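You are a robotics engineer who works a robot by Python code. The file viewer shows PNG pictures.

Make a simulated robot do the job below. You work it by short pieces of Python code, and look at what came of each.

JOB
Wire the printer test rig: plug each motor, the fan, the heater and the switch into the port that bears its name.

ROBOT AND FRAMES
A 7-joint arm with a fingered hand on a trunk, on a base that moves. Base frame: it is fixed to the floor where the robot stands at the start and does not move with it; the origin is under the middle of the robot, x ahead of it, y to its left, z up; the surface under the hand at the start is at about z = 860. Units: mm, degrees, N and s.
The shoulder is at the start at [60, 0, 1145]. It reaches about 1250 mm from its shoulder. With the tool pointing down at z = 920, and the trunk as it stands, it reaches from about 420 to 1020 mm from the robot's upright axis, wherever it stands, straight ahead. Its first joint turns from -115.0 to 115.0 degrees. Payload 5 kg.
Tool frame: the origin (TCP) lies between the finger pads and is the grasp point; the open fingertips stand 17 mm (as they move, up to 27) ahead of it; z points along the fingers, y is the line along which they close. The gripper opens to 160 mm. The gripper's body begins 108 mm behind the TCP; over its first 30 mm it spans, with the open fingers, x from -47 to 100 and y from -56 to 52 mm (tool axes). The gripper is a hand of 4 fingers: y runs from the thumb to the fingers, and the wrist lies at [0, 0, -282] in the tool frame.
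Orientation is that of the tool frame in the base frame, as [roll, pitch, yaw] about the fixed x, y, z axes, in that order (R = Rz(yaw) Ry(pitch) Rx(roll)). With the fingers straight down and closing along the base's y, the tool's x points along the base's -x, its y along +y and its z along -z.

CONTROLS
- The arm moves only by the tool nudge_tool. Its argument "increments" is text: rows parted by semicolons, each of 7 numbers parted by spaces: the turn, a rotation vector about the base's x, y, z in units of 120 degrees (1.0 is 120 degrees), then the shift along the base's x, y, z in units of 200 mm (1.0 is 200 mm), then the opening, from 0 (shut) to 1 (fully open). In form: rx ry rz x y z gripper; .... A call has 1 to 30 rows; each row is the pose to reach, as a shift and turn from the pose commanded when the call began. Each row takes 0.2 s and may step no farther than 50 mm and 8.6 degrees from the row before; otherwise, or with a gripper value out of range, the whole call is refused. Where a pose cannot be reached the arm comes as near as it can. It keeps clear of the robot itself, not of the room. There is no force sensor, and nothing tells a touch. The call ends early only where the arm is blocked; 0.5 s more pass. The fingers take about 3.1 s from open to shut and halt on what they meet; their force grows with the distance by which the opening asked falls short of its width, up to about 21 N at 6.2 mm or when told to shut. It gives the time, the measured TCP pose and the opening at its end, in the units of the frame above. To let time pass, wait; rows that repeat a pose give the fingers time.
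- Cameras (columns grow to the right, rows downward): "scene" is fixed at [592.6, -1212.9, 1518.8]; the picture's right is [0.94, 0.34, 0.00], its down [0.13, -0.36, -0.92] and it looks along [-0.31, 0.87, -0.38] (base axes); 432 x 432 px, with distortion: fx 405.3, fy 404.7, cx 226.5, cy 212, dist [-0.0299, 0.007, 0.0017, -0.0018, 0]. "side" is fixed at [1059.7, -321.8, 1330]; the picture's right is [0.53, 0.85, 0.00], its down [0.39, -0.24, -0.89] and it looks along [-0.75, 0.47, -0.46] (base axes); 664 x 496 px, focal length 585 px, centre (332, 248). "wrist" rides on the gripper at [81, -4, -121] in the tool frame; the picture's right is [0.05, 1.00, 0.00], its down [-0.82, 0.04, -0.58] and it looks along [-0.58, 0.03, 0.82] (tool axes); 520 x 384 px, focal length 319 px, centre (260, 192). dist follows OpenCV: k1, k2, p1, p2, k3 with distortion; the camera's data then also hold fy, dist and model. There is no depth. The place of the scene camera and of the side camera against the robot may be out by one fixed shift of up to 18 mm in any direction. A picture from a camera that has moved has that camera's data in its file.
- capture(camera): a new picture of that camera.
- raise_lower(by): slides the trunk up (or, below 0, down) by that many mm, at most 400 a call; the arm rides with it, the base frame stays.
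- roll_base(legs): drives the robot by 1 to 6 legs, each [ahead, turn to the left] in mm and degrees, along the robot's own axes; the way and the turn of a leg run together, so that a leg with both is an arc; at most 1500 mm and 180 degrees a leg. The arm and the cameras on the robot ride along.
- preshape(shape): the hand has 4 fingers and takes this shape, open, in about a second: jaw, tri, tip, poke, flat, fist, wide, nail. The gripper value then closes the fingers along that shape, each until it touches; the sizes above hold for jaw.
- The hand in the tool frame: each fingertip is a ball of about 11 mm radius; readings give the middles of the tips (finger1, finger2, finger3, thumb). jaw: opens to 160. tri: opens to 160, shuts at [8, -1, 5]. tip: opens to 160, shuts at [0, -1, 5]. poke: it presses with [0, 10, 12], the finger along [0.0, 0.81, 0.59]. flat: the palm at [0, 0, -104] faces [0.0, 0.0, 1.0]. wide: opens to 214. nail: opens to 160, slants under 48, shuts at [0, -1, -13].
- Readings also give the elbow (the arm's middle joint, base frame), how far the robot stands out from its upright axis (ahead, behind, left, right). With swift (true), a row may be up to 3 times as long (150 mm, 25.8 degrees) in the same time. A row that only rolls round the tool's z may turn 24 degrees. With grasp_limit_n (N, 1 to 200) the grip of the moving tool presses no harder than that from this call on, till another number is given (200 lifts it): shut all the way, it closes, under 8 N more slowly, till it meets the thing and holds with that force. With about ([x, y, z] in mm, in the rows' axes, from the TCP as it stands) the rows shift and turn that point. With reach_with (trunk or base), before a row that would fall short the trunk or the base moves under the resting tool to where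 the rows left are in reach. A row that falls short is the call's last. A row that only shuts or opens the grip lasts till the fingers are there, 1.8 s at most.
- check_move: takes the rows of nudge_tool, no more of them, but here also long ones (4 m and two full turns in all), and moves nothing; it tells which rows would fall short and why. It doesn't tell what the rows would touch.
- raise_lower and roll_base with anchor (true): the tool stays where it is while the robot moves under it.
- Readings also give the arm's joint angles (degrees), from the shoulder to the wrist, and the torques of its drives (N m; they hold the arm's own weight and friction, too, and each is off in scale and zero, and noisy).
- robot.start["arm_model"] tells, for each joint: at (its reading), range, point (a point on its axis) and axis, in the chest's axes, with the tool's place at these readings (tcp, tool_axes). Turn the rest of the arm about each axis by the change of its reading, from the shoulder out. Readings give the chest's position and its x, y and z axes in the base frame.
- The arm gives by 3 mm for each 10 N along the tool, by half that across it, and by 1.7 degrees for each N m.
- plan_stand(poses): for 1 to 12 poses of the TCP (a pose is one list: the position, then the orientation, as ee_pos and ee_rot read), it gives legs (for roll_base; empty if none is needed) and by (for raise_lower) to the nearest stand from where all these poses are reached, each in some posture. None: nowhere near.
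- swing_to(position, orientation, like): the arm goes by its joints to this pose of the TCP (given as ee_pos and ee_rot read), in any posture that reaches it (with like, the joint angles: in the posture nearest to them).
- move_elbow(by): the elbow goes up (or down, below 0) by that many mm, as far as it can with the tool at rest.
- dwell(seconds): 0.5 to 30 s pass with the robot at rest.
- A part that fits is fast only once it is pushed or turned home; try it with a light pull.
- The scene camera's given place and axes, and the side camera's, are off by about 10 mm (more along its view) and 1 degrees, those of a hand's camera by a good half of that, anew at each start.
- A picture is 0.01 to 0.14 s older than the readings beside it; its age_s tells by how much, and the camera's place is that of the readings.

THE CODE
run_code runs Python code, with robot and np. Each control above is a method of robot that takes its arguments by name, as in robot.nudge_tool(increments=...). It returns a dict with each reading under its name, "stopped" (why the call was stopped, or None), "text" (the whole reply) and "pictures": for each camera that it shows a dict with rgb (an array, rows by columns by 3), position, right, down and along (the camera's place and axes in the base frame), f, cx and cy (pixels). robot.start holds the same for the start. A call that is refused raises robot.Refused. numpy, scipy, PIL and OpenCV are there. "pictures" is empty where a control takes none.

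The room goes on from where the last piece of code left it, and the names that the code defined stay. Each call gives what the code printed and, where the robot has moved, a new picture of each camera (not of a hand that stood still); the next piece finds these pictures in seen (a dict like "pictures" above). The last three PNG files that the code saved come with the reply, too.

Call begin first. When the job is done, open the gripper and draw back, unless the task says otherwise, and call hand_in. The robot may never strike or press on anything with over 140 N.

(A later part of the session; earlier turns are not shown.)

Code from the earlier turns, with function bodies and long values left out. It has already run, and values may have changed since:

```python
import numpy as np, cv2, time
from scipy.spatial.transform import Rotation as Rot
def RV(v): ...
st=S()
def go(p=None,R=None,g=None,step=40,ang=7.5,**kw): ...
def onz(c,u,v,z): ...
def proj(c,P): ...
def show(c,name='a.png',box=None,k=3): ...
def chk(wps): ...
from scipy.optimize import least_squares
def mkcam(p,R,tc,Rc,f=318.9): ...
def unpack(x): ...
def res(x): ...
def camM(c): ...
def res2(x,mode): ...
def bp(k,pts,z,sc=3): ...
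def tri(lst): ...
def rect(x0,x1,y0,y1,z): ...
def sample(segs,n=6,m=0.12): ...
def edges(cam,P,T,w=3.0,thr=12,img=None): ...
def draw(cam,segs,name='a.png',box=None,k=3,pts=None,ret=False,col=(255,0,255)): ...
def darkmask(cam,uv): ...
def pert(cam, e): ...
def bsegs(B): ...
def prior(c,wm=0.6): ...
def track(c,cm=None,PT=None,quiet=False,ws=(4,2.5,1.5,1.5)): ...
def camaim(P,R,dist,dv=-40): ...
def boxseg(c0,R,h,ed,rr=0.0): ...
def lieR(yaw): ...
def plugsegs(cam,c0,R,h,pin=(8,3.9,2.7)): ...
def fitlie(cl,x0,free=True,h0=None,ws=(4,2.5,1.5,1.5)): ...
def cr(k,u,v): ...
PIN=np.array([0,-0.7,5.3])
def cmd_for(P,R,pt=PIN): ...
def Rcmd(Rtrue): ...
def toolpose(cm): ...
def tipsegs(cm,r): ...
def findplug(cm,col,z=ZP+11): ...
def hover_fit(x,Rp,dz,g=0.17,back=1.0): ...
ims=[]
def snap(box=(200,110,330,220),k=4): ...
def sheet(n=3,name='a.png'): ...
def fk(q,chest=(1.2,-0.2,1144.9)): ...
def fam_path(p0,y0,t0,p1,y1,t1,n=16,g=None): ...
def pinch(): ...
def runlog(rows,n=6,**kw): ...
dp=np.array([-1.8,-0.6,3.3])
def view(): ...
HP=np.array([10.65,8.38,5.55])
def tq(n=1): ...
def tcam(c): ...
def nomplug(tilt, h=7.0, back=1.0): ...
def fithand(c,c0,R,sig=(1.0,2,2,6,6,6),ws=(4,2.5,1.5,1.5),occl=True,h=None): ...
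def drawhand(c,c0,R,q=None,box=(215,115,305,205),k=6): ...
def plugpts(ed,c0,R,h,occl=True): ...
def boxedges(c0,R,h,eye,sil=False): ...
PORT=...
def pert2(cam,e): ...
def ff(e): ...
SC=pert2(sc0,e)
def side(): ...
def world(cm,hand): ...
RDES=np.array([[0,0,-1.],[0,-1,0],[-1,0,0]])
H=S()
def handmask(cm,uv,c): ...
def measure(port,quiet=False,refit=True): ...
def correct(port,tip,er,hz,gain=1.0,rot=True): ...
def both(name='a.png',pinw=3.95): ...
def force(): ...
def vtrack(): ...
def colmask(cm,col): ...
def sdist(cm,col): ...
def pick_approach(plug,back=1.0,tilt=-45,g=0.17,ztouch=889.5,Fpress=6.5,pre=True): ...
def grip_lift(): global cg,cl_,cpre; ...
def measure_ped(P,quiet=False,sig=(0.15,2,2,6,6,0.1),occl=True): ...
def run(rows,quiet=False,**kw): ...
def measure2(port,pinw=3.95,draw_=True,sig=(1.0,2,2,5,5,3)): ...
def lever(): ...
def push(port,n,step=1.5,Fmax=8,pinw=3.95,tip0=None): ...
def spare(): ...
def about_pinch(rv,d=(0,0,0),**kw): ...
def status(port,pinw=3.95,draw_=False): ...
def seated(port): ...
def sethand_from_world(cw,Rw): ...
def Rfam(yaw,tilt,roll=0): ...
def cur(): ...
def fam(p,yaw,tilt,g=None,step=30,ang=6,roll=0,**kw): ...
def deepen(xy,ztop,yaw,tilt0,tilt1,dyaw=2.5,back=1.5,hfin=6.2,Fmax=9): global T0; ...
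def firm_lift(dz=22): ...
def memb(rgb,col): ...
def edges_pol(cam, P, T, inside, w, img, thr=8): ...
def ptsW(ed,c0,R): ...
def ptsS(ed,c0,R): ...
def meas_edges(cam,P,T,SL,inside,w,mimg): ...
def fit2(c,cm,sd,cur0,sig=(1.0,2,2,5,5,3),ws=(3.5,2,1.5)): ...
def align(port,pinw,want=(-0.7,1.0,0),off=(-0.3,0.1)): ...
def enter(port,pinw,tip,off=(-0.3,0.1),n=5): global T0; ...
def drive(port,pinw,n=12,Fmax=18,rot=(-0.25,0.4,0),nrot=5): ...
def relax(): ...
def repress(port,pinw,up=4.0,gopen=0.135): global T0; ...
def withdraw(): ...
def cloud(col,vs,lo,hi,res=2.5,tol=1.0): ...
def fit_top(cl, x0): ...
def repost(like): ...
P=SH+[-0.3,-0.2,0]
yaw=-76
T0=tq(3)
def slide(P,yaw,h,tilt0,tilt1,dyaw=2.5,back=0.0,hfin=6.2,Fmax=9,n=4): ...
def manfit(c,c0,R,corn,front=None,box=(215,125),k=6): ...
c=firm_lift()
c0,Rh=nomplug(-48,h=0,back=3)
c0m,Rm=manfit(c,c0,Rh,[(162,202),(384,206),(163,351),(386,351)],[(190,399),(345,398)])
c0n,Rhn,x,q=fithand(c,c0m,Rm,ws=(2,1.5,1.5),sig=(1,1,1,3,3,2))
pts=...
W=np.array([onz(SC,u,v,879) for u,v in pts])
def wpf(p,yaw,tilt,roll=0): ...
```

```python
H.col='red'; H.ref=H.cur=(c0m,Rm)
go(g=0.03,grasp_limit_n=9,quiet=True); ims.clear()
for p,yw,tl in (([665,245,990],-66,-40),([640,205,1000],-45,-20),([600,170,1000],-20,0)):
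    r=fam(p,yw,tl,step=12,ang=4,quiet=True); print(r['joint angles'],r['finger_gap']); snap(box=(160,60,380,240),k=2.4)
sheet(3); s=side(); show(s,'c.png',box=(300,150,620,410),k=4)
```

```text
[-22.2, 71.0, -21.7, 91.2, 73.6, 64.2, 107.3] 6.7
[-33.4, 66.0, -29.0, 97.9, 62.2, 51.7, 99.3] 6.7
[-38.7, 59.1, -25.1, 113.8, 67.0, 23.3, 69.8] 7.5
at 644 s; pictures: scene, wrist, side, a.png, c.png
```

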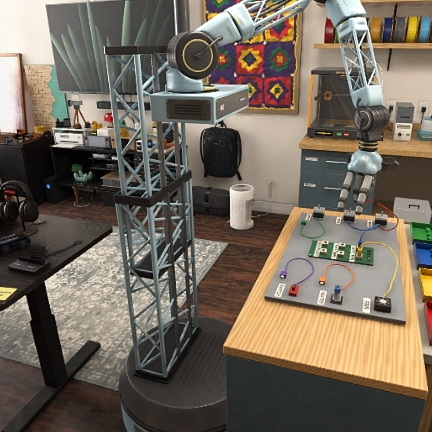

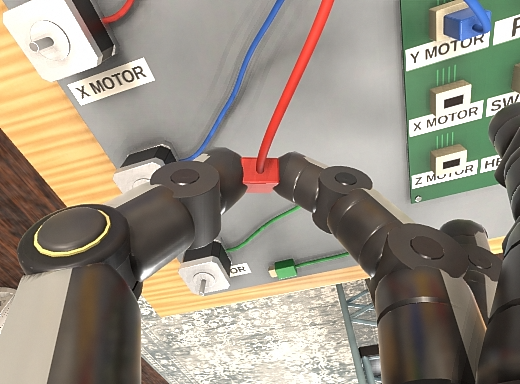

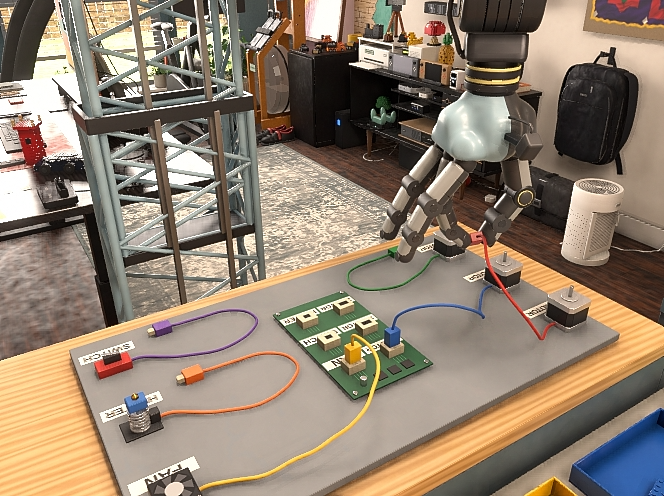

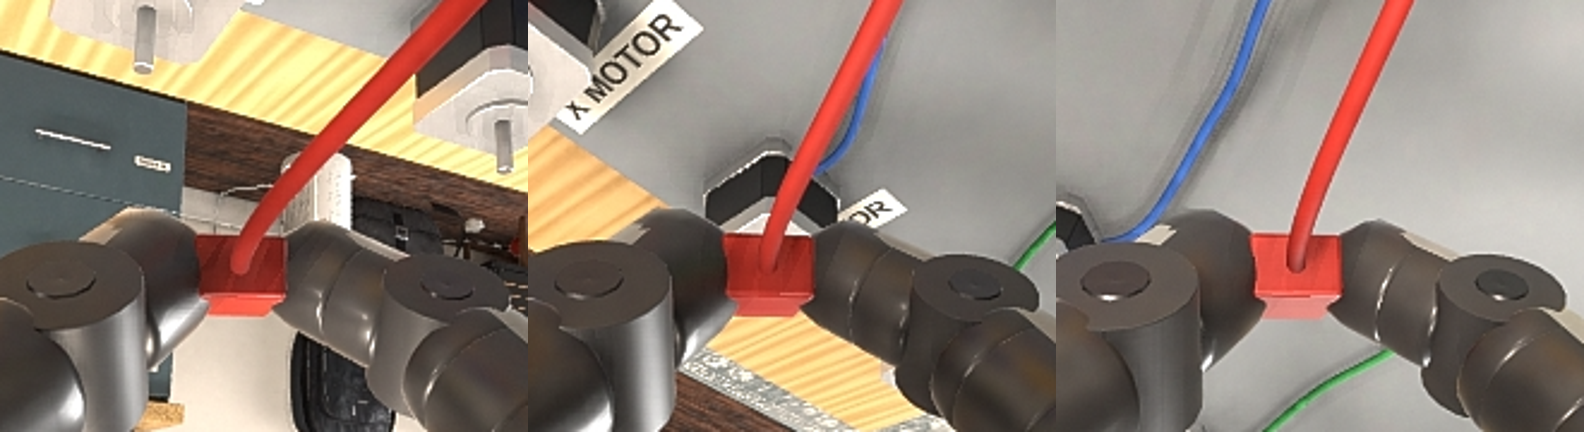

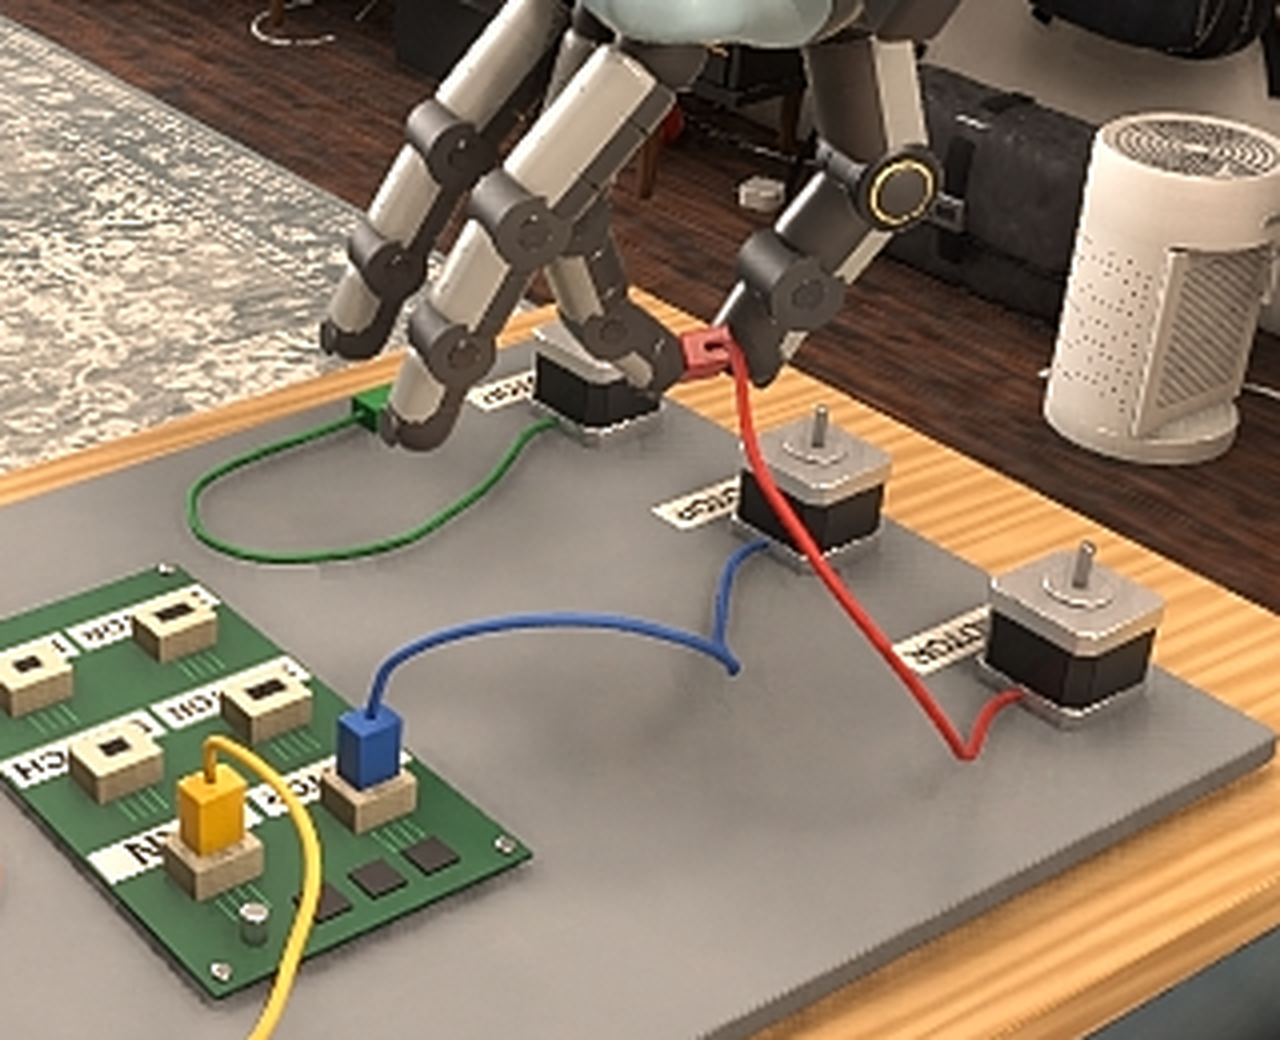

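```python
print([j['range'] for j in robot.start['arm_model']['joints']] if 'joints' in robot.start['arm_model'] else robot.start['arm_model'])
for p,yw,tl in (([585,140,995],-10,7),([572,115,990],-3,14),([562,95,985],0,22)):
    r=fam(p,yw,tl,step=10,ang=3,quiet=True); print(r['joint angles'],r['finger_gap'],r['elbow']); snap(box=(160,60,380,240),k=2.4)
sheet(3); s=side(); show(s,'c.png',box=(300,150,620,410),k=4)
```

```text
{'at': [30.35, 12.41, 19.06, 102.29, -4.36, 66.02, -99.94], 'range': [[-112.0, 112.0], [-18.0, 155.0], [-147.0, 147.0], [2.0, 147.0], [-164.0, 164.0], [-115.0, 115.0], [-172.0, 172.0]], 'point': [[59.9, 0.0, -99.9], [59.9, 0.0, 0.1], [87.7, -16.3, 146.3], [194.0, -62.2, 478.8], [343.4, -91.7, 458.3], [625.5, -140.9, 331.0], [625.5, -140.9, 261.0]], 'axis': [[0.0001, 0.0, -1.0], [0.5053, 0.863, 0.0], [0.1854, -0.1086, 0.9766], [0.2023, 0.9768, 0.0702], [0.9001, -0.1573, -0.4063], [0.1724, 0.985, 0.0008], [0.0003, 0.0007, -1.0]], 'slides': [False, False, False, False, False, False, False], 'tcp': [625.5, -140.7, 49.3], 'tool_axes': [[-1.0, -0.0002, -0.0003], [-0.0002, 1.0, 0.0007], [0.0003, 0.0007, -1.0]]}
[-16.2, 54.4, 0.2, 120.8, 65.3, -3.5, 50.9] 7.3 [475.9, 119.1, 1736.5]
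[1.6, 57.1, 17.4, 127.4, 44.2, -24.1, 55.4] 7.4 [503.4, -0.6, 1717.3]
[9.4, 61.3, 22.3, 132.6, 29.9, -39.3, 60.2] 6.5 [513.4, -57.5, 1683.6]
at 648 s; pictures: scene, wrist, side, a.png, c.png
```

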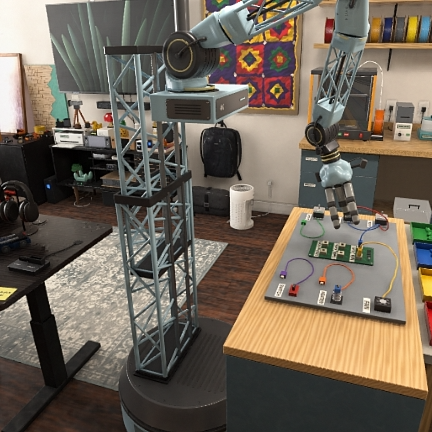

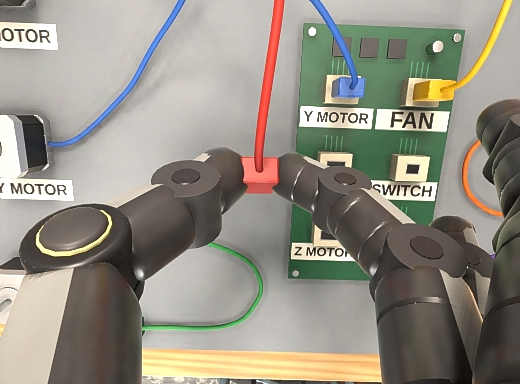

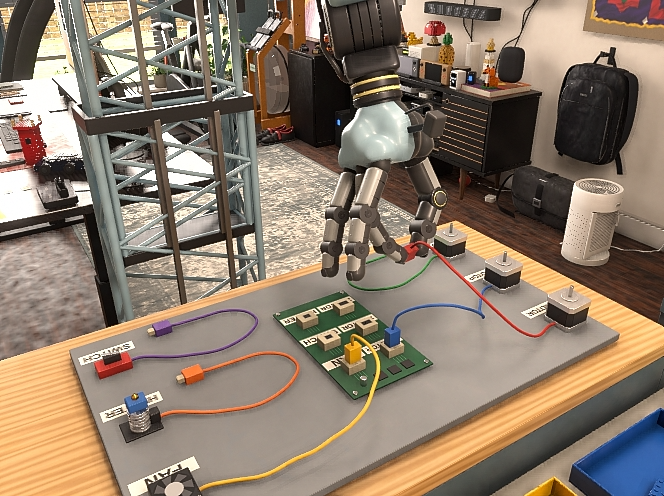

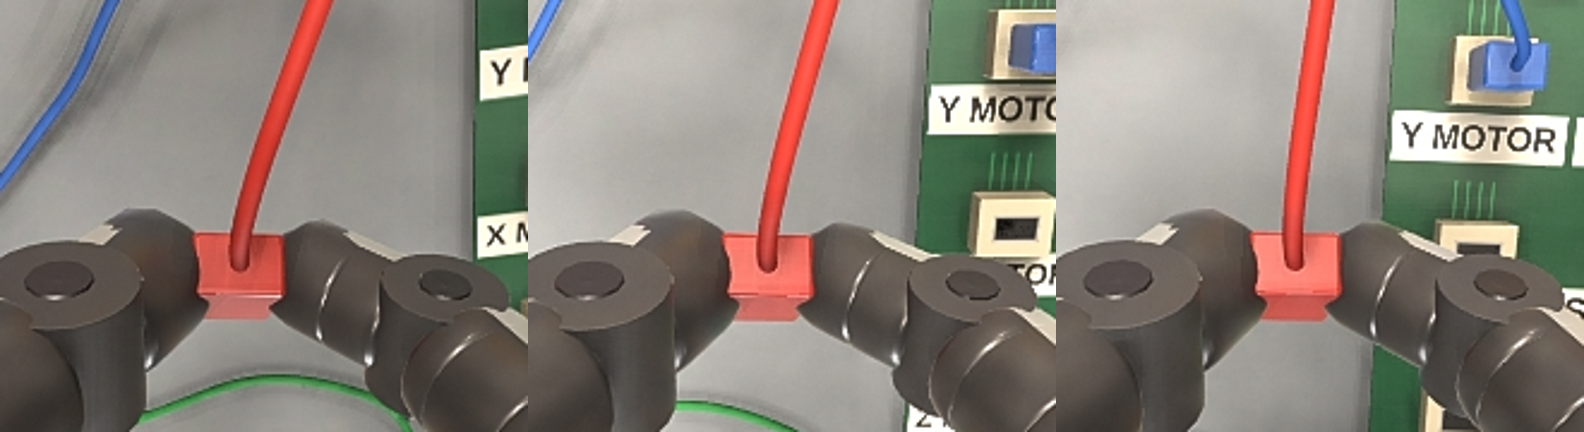

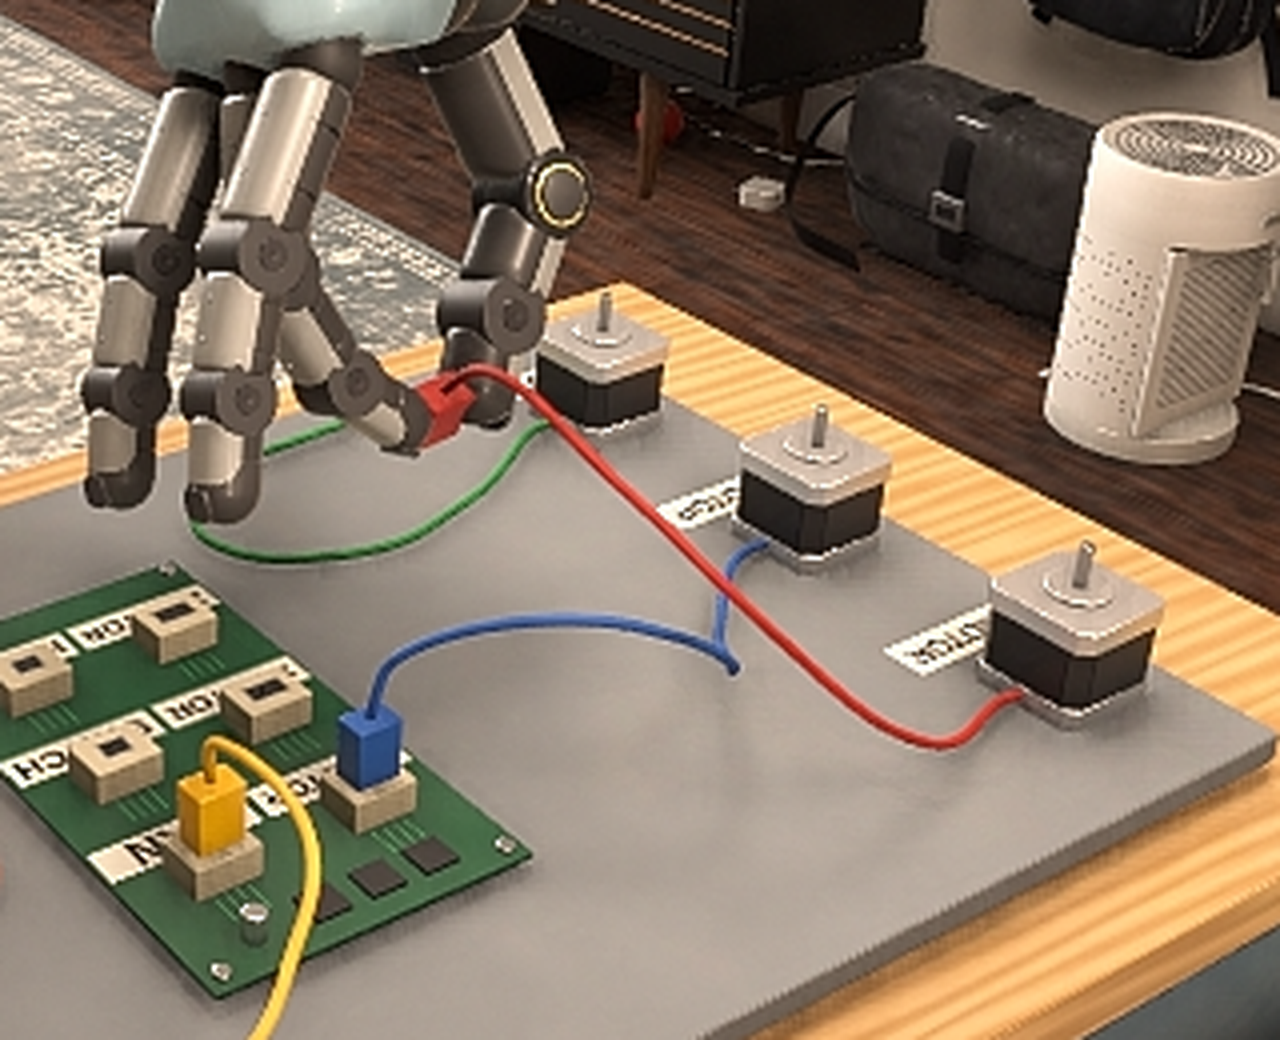

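```python
ims.clear()
for p,yw,tl in (([556,70,972],0,33),([554,50,955],0,44),([554,38,940],0,44)):
    r=fam(p,yw,tl,step=8,ang=3,quiet=True); print(r['joint angles'],r['finger_gap'])
tip,er=measure2('X',6.0,sig=(2,2,2,5,5,3)); print(spare()); sheet(2)
s=side(); show(s,'c.png',box=(280,200,620,410),k=4)
```

```text
[13.3, 68.4, 21.9, 136.3, 16.7, -58.4, 65.7] 7.2
[14.6, 76.9, 18.1, 136.5, 5.9, -76.0, 68.7] 6.6
[15.5, 78.5, 16.6, 135.2, 3.7, -76.1, 69.0] 6.7
tip [-3.67  3.31 24.47] ang [3.43 8.09 4.22] | inhand [-4.35 -0.77  0.91] [-1.45 -6.75 -0.26] | tool-cmd [ 0.18 -0.69  1.06]
[526.9  -71.73 927.17]
at 653 s; pictures: scene, wrist, side, a.png, c.png
```

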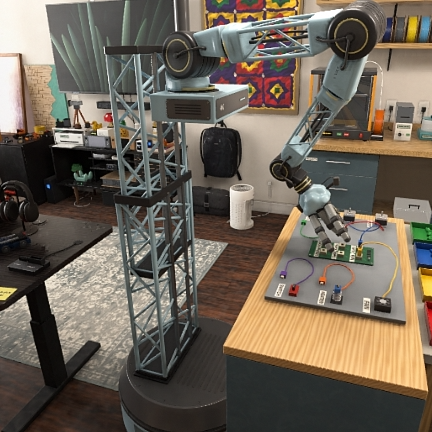

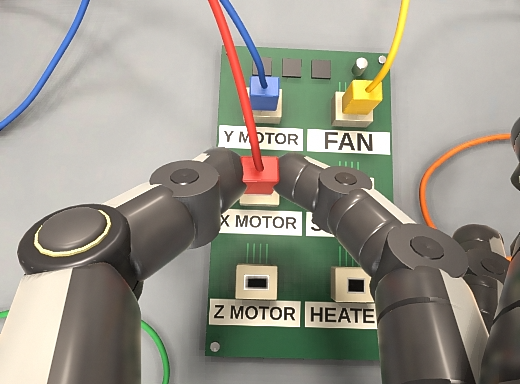

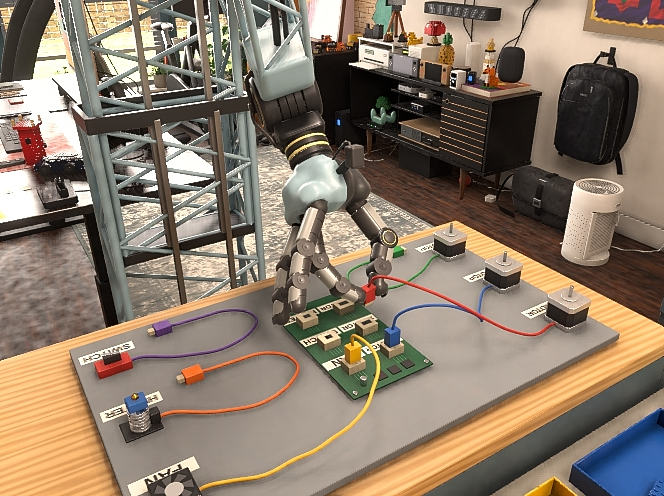

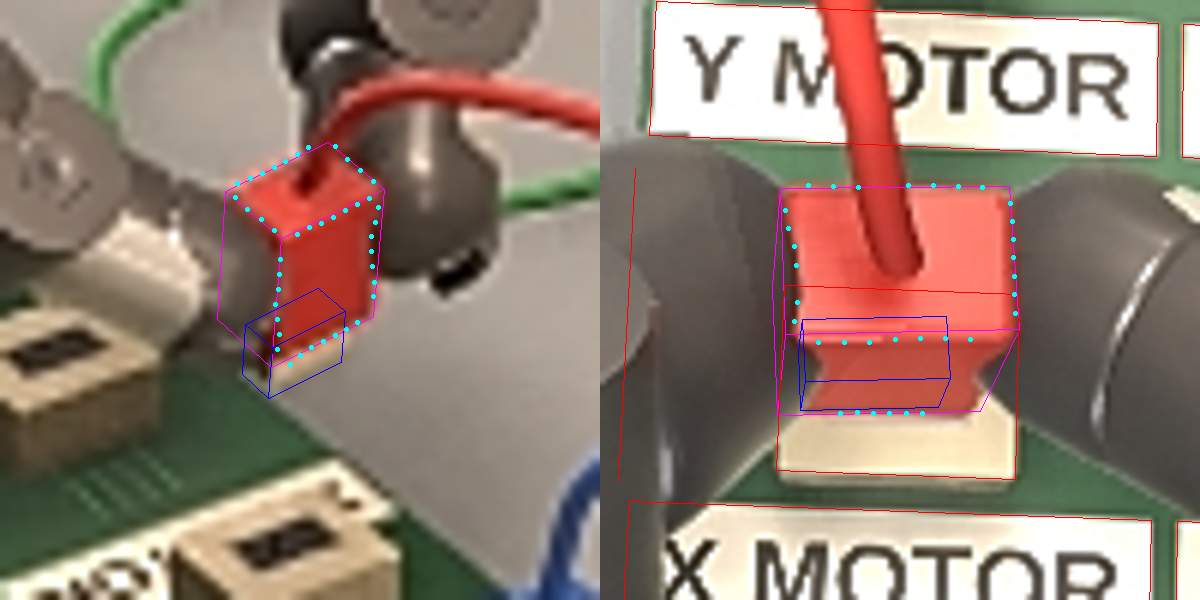

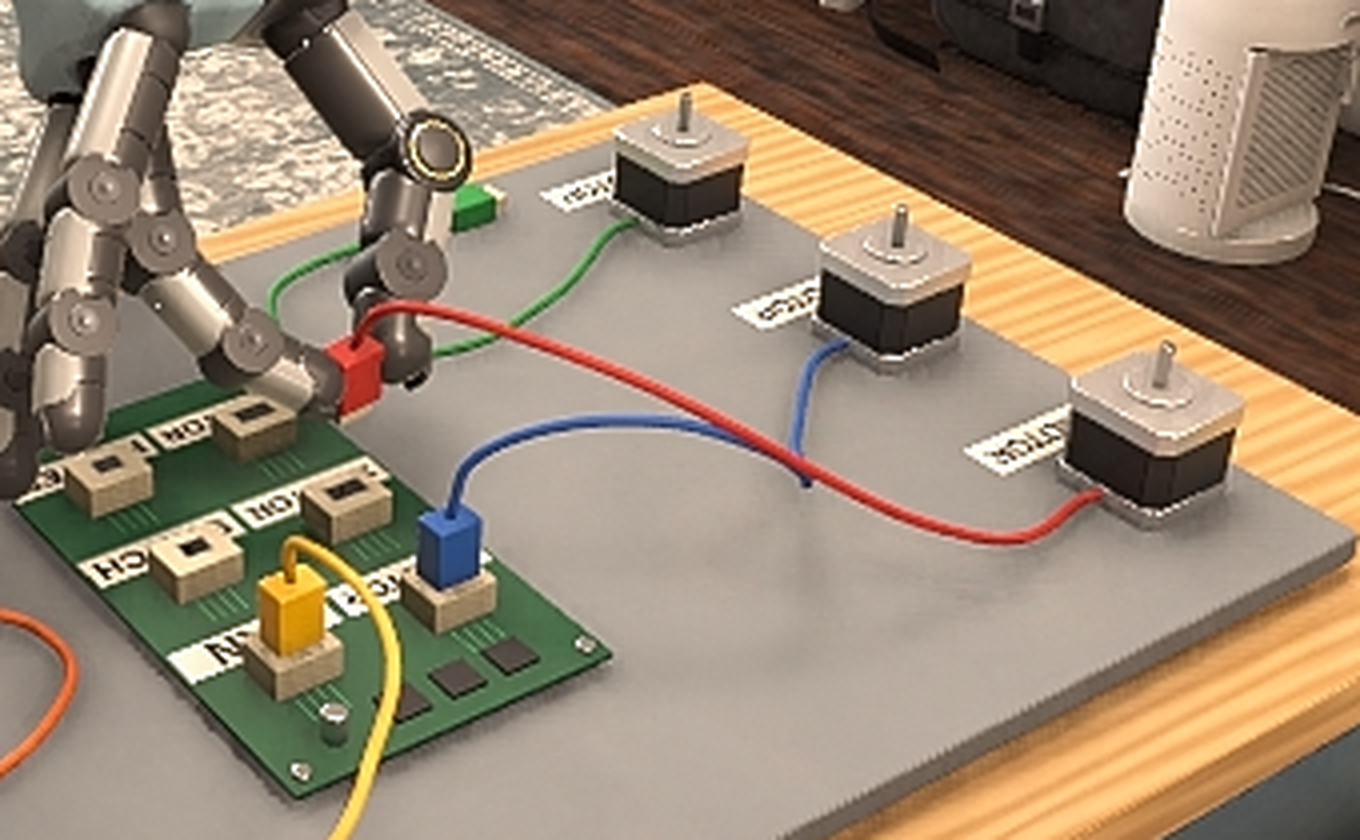

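```python
ims.clear()
tip,er=measure2('X',6.0,draw_=False)
correct('X',tip,er-np.array([-0.7,1.0,0]),18)
tip,er=align('X',6.0); sheet(2); print(st.last['joint angles'])
s=side(); show(s,'c.png',box=(320,285,400,355),k=12)
```

```text
tip [-3.7   3.5  24.51] ang [3.92 8.33 3.92] | inhand [-4.33 -0.86  0.87] [-1.15 -6.98 -0.73] | tool-cmd [ 0.19 -0.77  1.1 ]
tip [ 0.41 -0.1  18.88] ang [0.38 1.34 0.45] | inhand [-4.31 -0.95  1.26] [-1.76 -7.29 -1.63] | tool-cmd [ 1.09 -1.33  2.03]
tip [-1.14  0.86  8.87] ang [-0.69  2.88  0.04] | inhand [-4.37 -0.95  1.09] [-1.89 -9.12 -1.51] | tool-cmd [ 0.72 -0.57  1.81]
tip [-0.49 -0.37  3.88] ang [-0.28  0.82  1.83] | inhand [-4.24 -0.74  1.1 ] [-3.67 -8.57 -1.99] | tool-cmd [ 0.4  -1.09  1.51]
tip [-0.46 -0.17  2.65] ang [-0.62  1.26 -0.59] | inhand [-4.19 -1.01  1.01] [-1.26 -9.08 -1.52] | tool-cmd [ 0.34 -1.38  1.63]
spare [520.78 -74.1  911.28] (array([554.44,  36.4 , 918.05]), np.float64(-4.883375989839023), np.float64(53.539185848706815), np.float64(5.255363447914099))
[11.7, 87.6, 16.9, 131.0, 8.2, -92.6, 68.9]
at 659 s; pictures: scene, wrist, side, a.png, c.png
```

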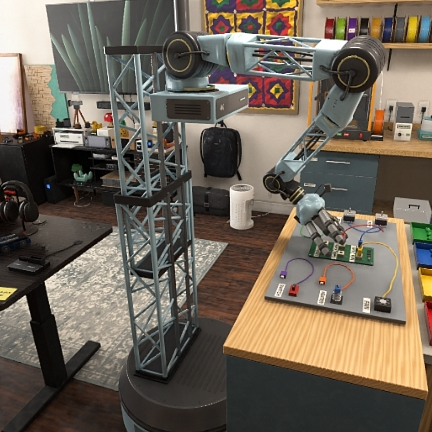

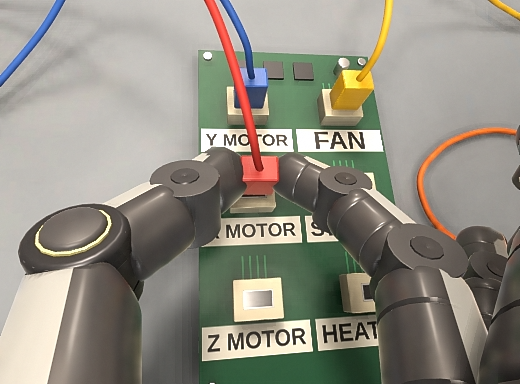

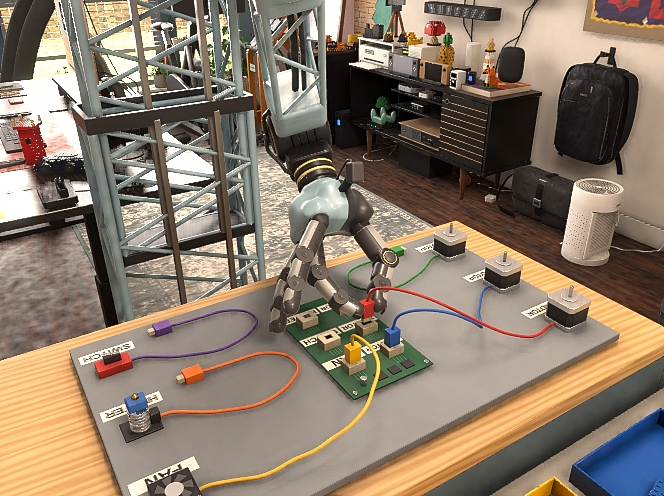

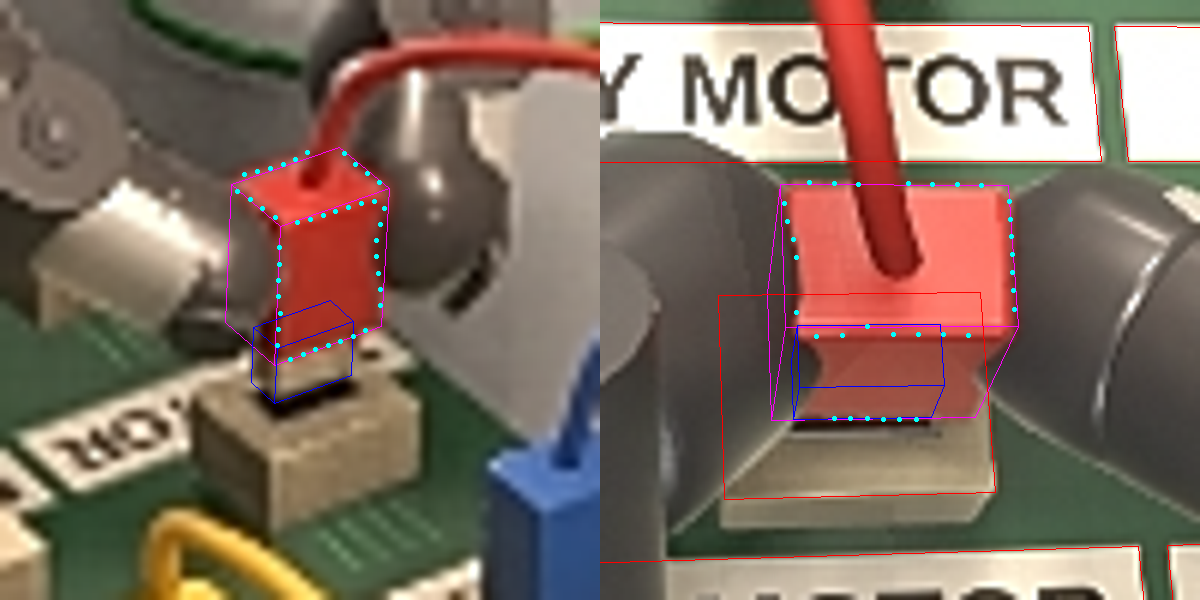

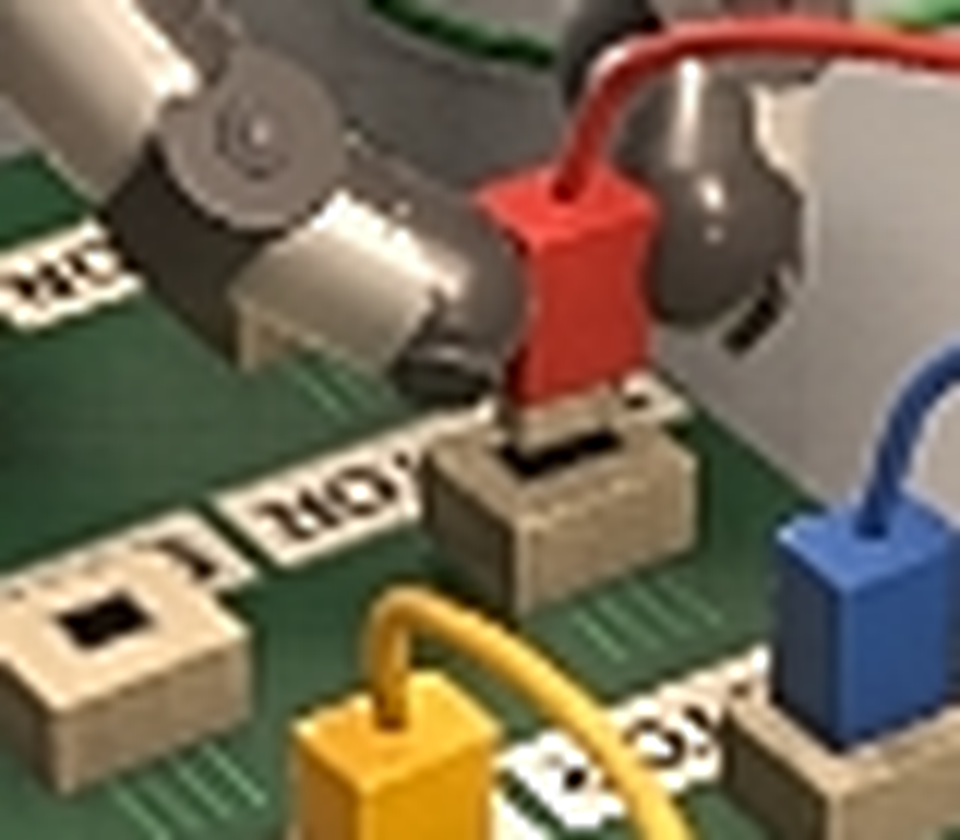

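```python
ims.clear()
tip,er,F=enter('X',6.0,tip,n=6)
tip,er=measure2('X',6.0); sheet(2)
s=side(); show(s,'c.png',box=(320,285,400,355),k=12)
```

```text
tip [-0.27 -0.17  1.59] ang [-0.08  0.66  1.8 ] | inhand [-4.34 -0.81  1.1 ] [-3.61 -8.43 -2.19] | tool-cmd [ 0.36 -1.5   1.63]
      tq [ 0.08 -0.05 -0.12] F -0.2 gap 6.3 spare z 910.6
tip [-0.49  0.29  0.44] ang [-0.26  3.68  0.55] | inhand [-4.27 -0.97  1.24] [ -2.4  -11.51  -1.94] | tool-cmd [ 1.29 -1.27  1.74]
      tq [-0.14 -0.04  0.03] F -0.2 gap 6.4 spare z 909.5
tip [-0.45  0.07 -0.25] ang [-0.56  3.4   1.46] | inhand [-4.48 -0.79  1.19] [ -3.34 -11.19  -1.7 ] | tool-cmd [ 1.12 -1.11  2.04]
      tq [ 0.07  0.23 -0.02] F 1.0 gap 6.4 spare z 908.7
tip [-0.35 -0.24 -0.82] ang [-1.28  0.81 -0.84] | inhand [-4.62 -0.9   0.89] [-1.03 -8.65 -0.88] | tool-cmd [ 0.08 -1.3   2.51]
      tq [ 0.07  0.4  -0.05] F 1.7 gap 6.4 spare z 908.0
tip [-0.37 -0.11 -1.25] ang [-0.87  0.46 -0.35] | inhand [-4.79 -0.85  0.99] [-1.52 -8.28 -1.26] | tool-cmd [ 0.07 -1.27  3.13]
      tq [ 0.02  0.4  -0.08] F 1.7 gap 6.8 spare z 907.3
tip [-0.51 -0.33 -1.69] ang [-2.73 -1.34 -0.93] | inhand [-5.59 -0.42  1.14] [-1.04 -6.54  0.51] | tool-cmd [-0.41 -0.46  3.08]
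      tq [ 0.03  0.98 -0.03] F 4.2 gap 7.5 spare z 903.6
tip [-0.54 -0.4  -1.84] ang [-3.31 -1.15 -0.91] | inhand [-5.48 -0.53  1.17] [-1.08 -6.67  1.09] | tool-cmd [-0.36 -0.44  3.05]
at 670 s; pictures: scene, wrist, side, a.png, c.png
```

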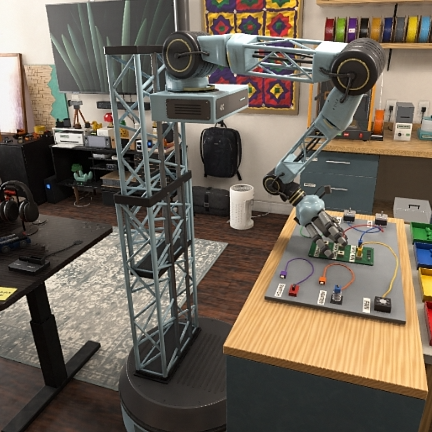

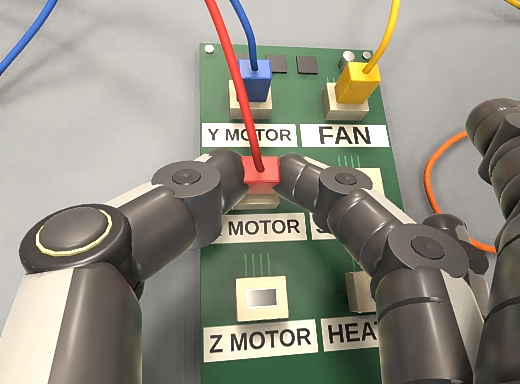

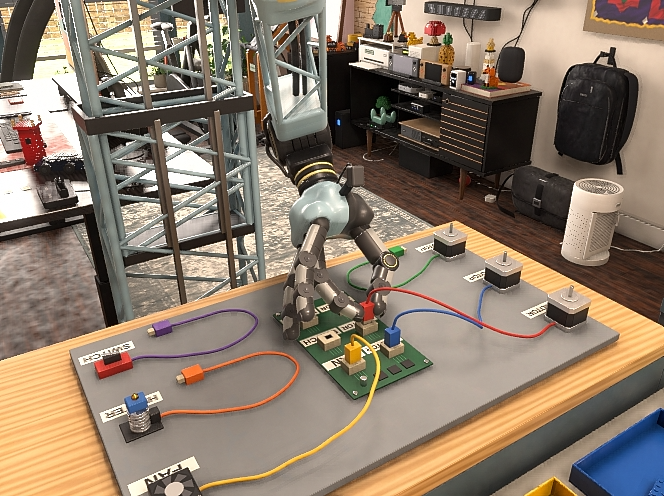

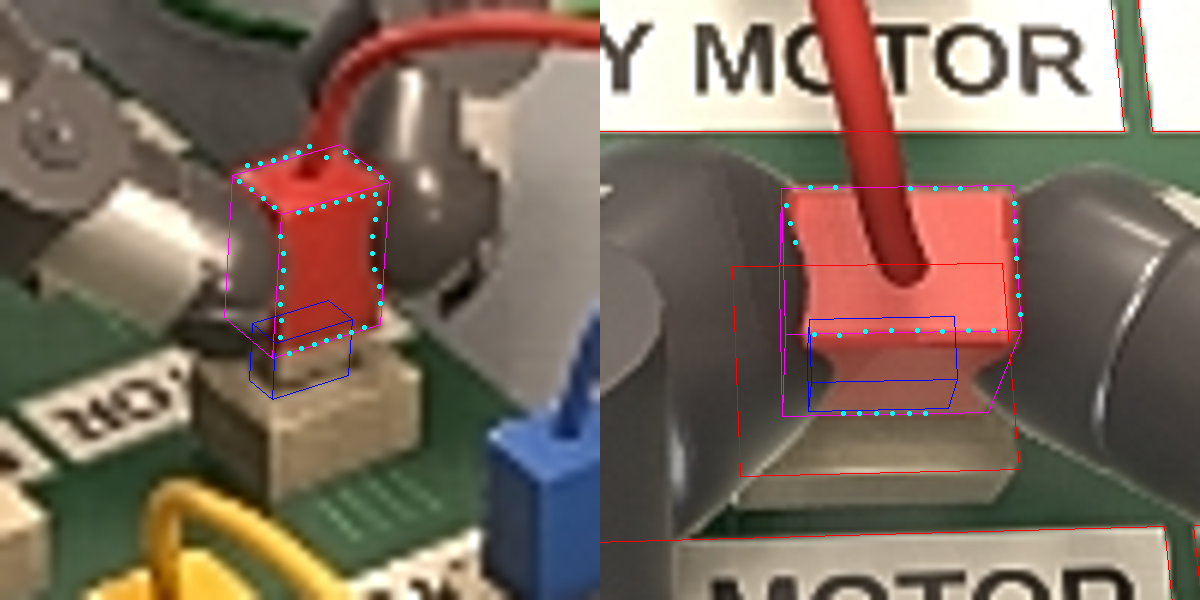

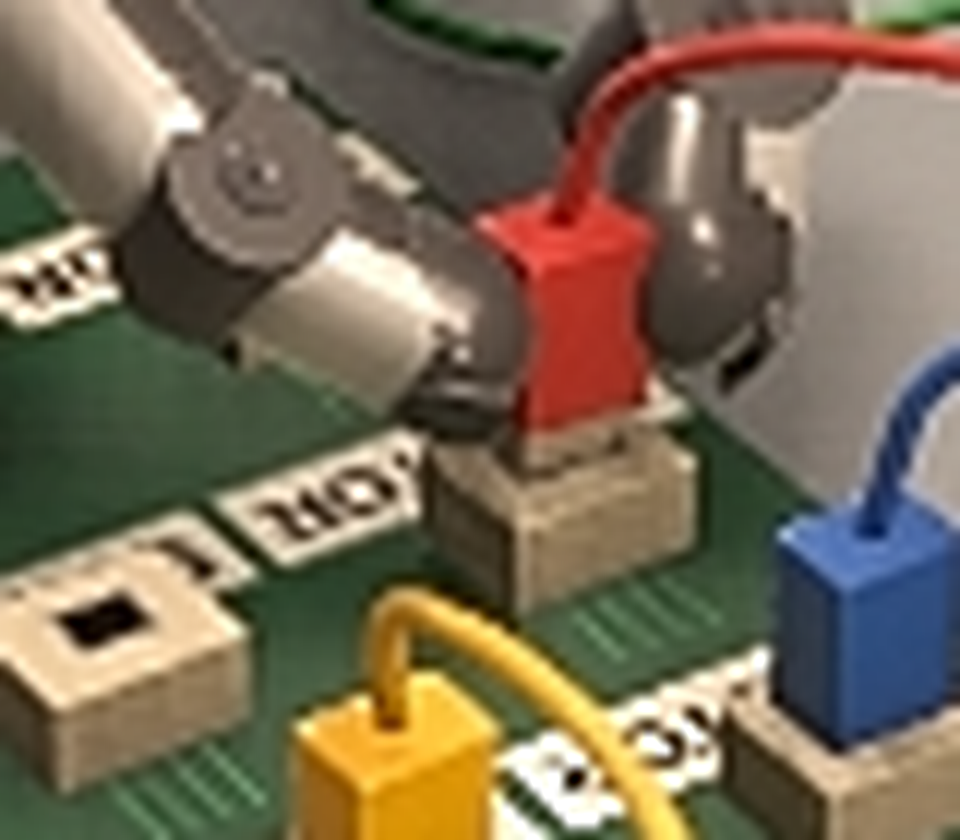

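```python
ims.clear()
tip,er,F=drive('X',6.0,n=9,Fmax=17,rot=(0.15,0.2,0),nrot=4)
tip,er=measure2('X',6.0); sheet(2); print(spare())
s=side(); show(s,'c.png',box=(320,285,400,355),k=12)
```

```text
tip [-0.14 -4.69 -2.  ] ang [-17.75  -0.27  -1.09] | inhand [-4.8   2.4   1.36] [-1.79 -7.26 15.73] | tool-cmd [0.56 2.96 3.88]
      tq [0.38 1.28 0.03] F 5.5 gap 7.4 spare z 897.4
tip [-0.62 -1.1  -2.55] ang [-4.36  0.73 -1.72] | inhand [-5.88 -0.47  1.35] [-0.32 -8.59  2.33] | tool-cmd [ 0.42 -0.75  4.49]
      tq [ 1.07  1.59 -0.1 ] F 6.9 gap 7.8 spare z 896.9
tip [-0.31  0.81 -3.62] ang [-0.05 -0.37 -0.21] | inhand [-6.26 -1.    1.35] [-1.48 -7.15 -1.73] | tool-cmd [ 0.37 -0.85  4.44]
      tq [ 1.01  2.08 -0.03] F 9.1 gap 7.8 spare z 895.1
tip [-0.27  0.74 -3.69] ang [-0.76 -0.96 -0.07] | inhand [-6.42 -0.9   1.33] [-1.67 -6.6  -1.11] | tool-cmd [ 0.21 -0.57  5.49]
      tq [ 0.74  2.24 -0.01] F 9.8 gap 7.8 spare z 894.9
tip [-0.04  0.23 -6.31] ang [-0.77 -1.34  2.95] | inhand [-6.39 -0.63  1.52] [-4.66 -6.1  -1.26] | tool-cmd [ 0.51 -0.83  4.22]
      tq [0.77 1.7  0.02] F 7.4 gap 7.8 spare z 892.3
tip [-0.28  0.69 -7.36] ang [-0.31 -0.04  0.8 ] | inhand [-6.53 -0.82  1.43] [-2.56 -7.55 -1.51] | tool-cmd [ 0.62 -0.7   4.31]
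      tq [ 0.58  2.18 -0.12] F 9.5 gap 7.8 spare z 891.0
tip [-0.38  0.08 -7.61] ang [-0.98  0.79 -0.42] | inhand [-6.84 -0.5   1.31] [-1.39 -8.43 -0.83] | tool-cmd [ 0.74 -0.77  5.03]
      tq [0.42 2.74 0.09] F 12.0 gap 7.8 spare z 890.5
tip [-0.4  -0.83 -7.75] ang [-2.38  1.17 -1.28] | inhand [-7.16 -0.18  1.25] [-0.64 -8.73  0.63] | tool-cmd [ 0.85 -0.91  5.84]
      tq [ 0.4   2.9  -0.26] F 12.7 gap 7.8 spare z 890.1
tip [-0.4  -0.82 -7.92] ang [-1.96  0.86 -0.81] | inhand [-8.36 -0.2   0.95] [-1.06 -8.58  0.2 ] | tool-cmd [ 0.59 -1.08  5.74]
      tq [ 0.79  3.16 -0.02] F 13.8 gap 7.9 spare z 888.6
tip [-0.29  0.49 -7.8 ] ang [ 0.51  0.54 -0.5 ] | inhand [-8.45 -0.65  0.98] [-1.21 -8.19 -2.29] | tool-cmd [ 0.62 -1.06  5.8 ]
[529.01 -60.46 888.66]
at 683 s; pictures: scene, wrist, side, a.png, c.png
```

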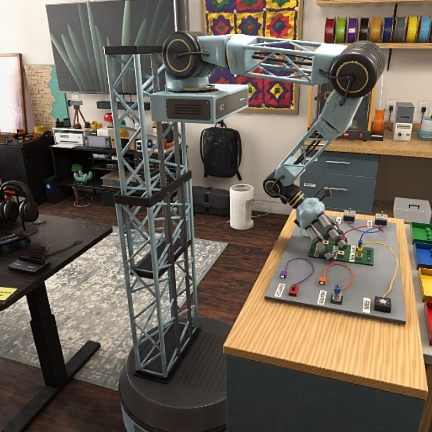

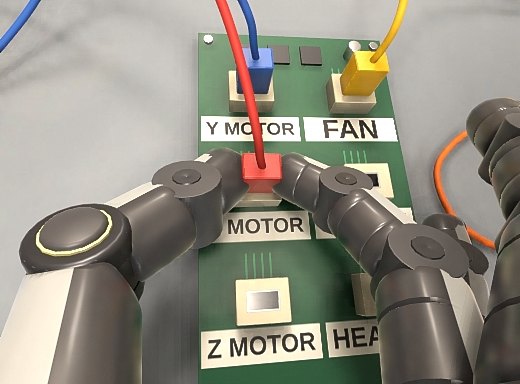

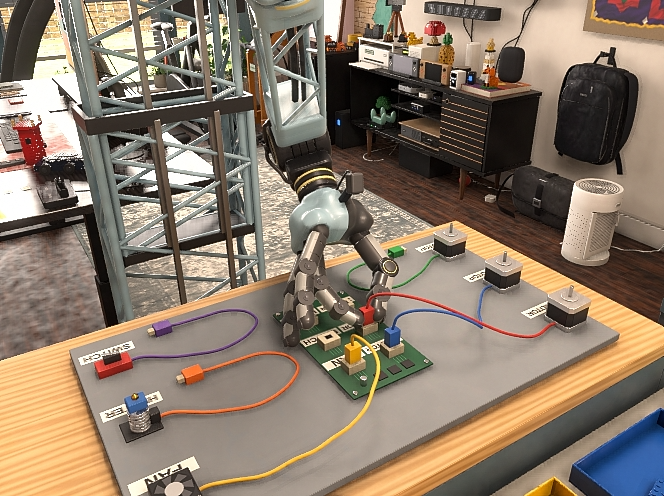

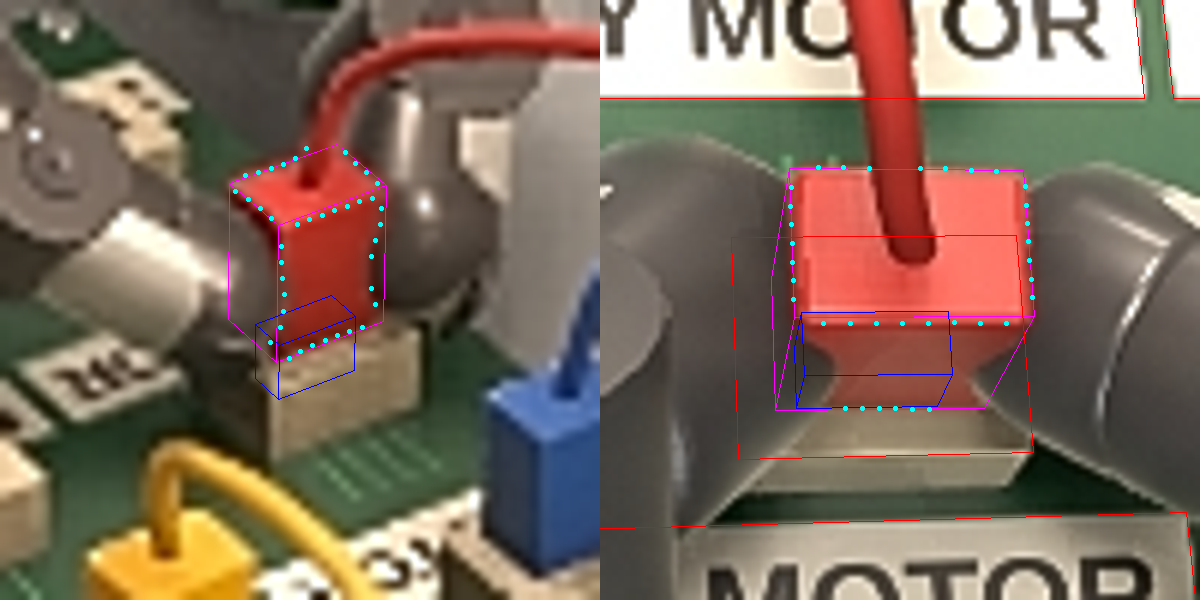

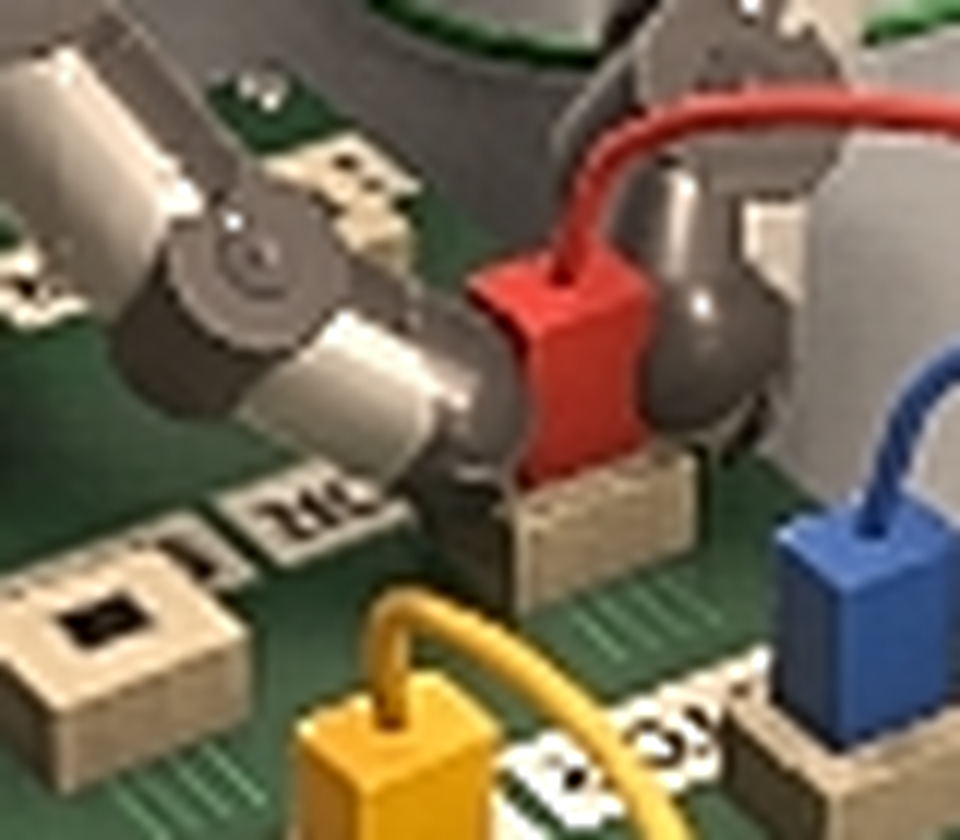

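```python
ims.clear()
cw0=np.r_[PORT['X'][:2],H.cw[2]]
relax(); go(g=0.135,quiet=True); robot.dwell(seconds=0.5)
sethand_from_world(cw0,RDES); tip,er=measure2('X',6.0)
withdraw(); sheet(2)
s=side(); show(s,'c.png',box=(320,285,420,375),k=10)
```

```text
tip [-0.3   0.64 -7.7 ] ang [ 0.87  0.6  -0.04] | inhand [-8.82 -0.51  1.02] [-1.66 -7.91 -2.72] | tool-cmd [ 0.73 -0.9   0.96]
at 689 s; pictures: scene, wrist, side, a.png, c.png
```

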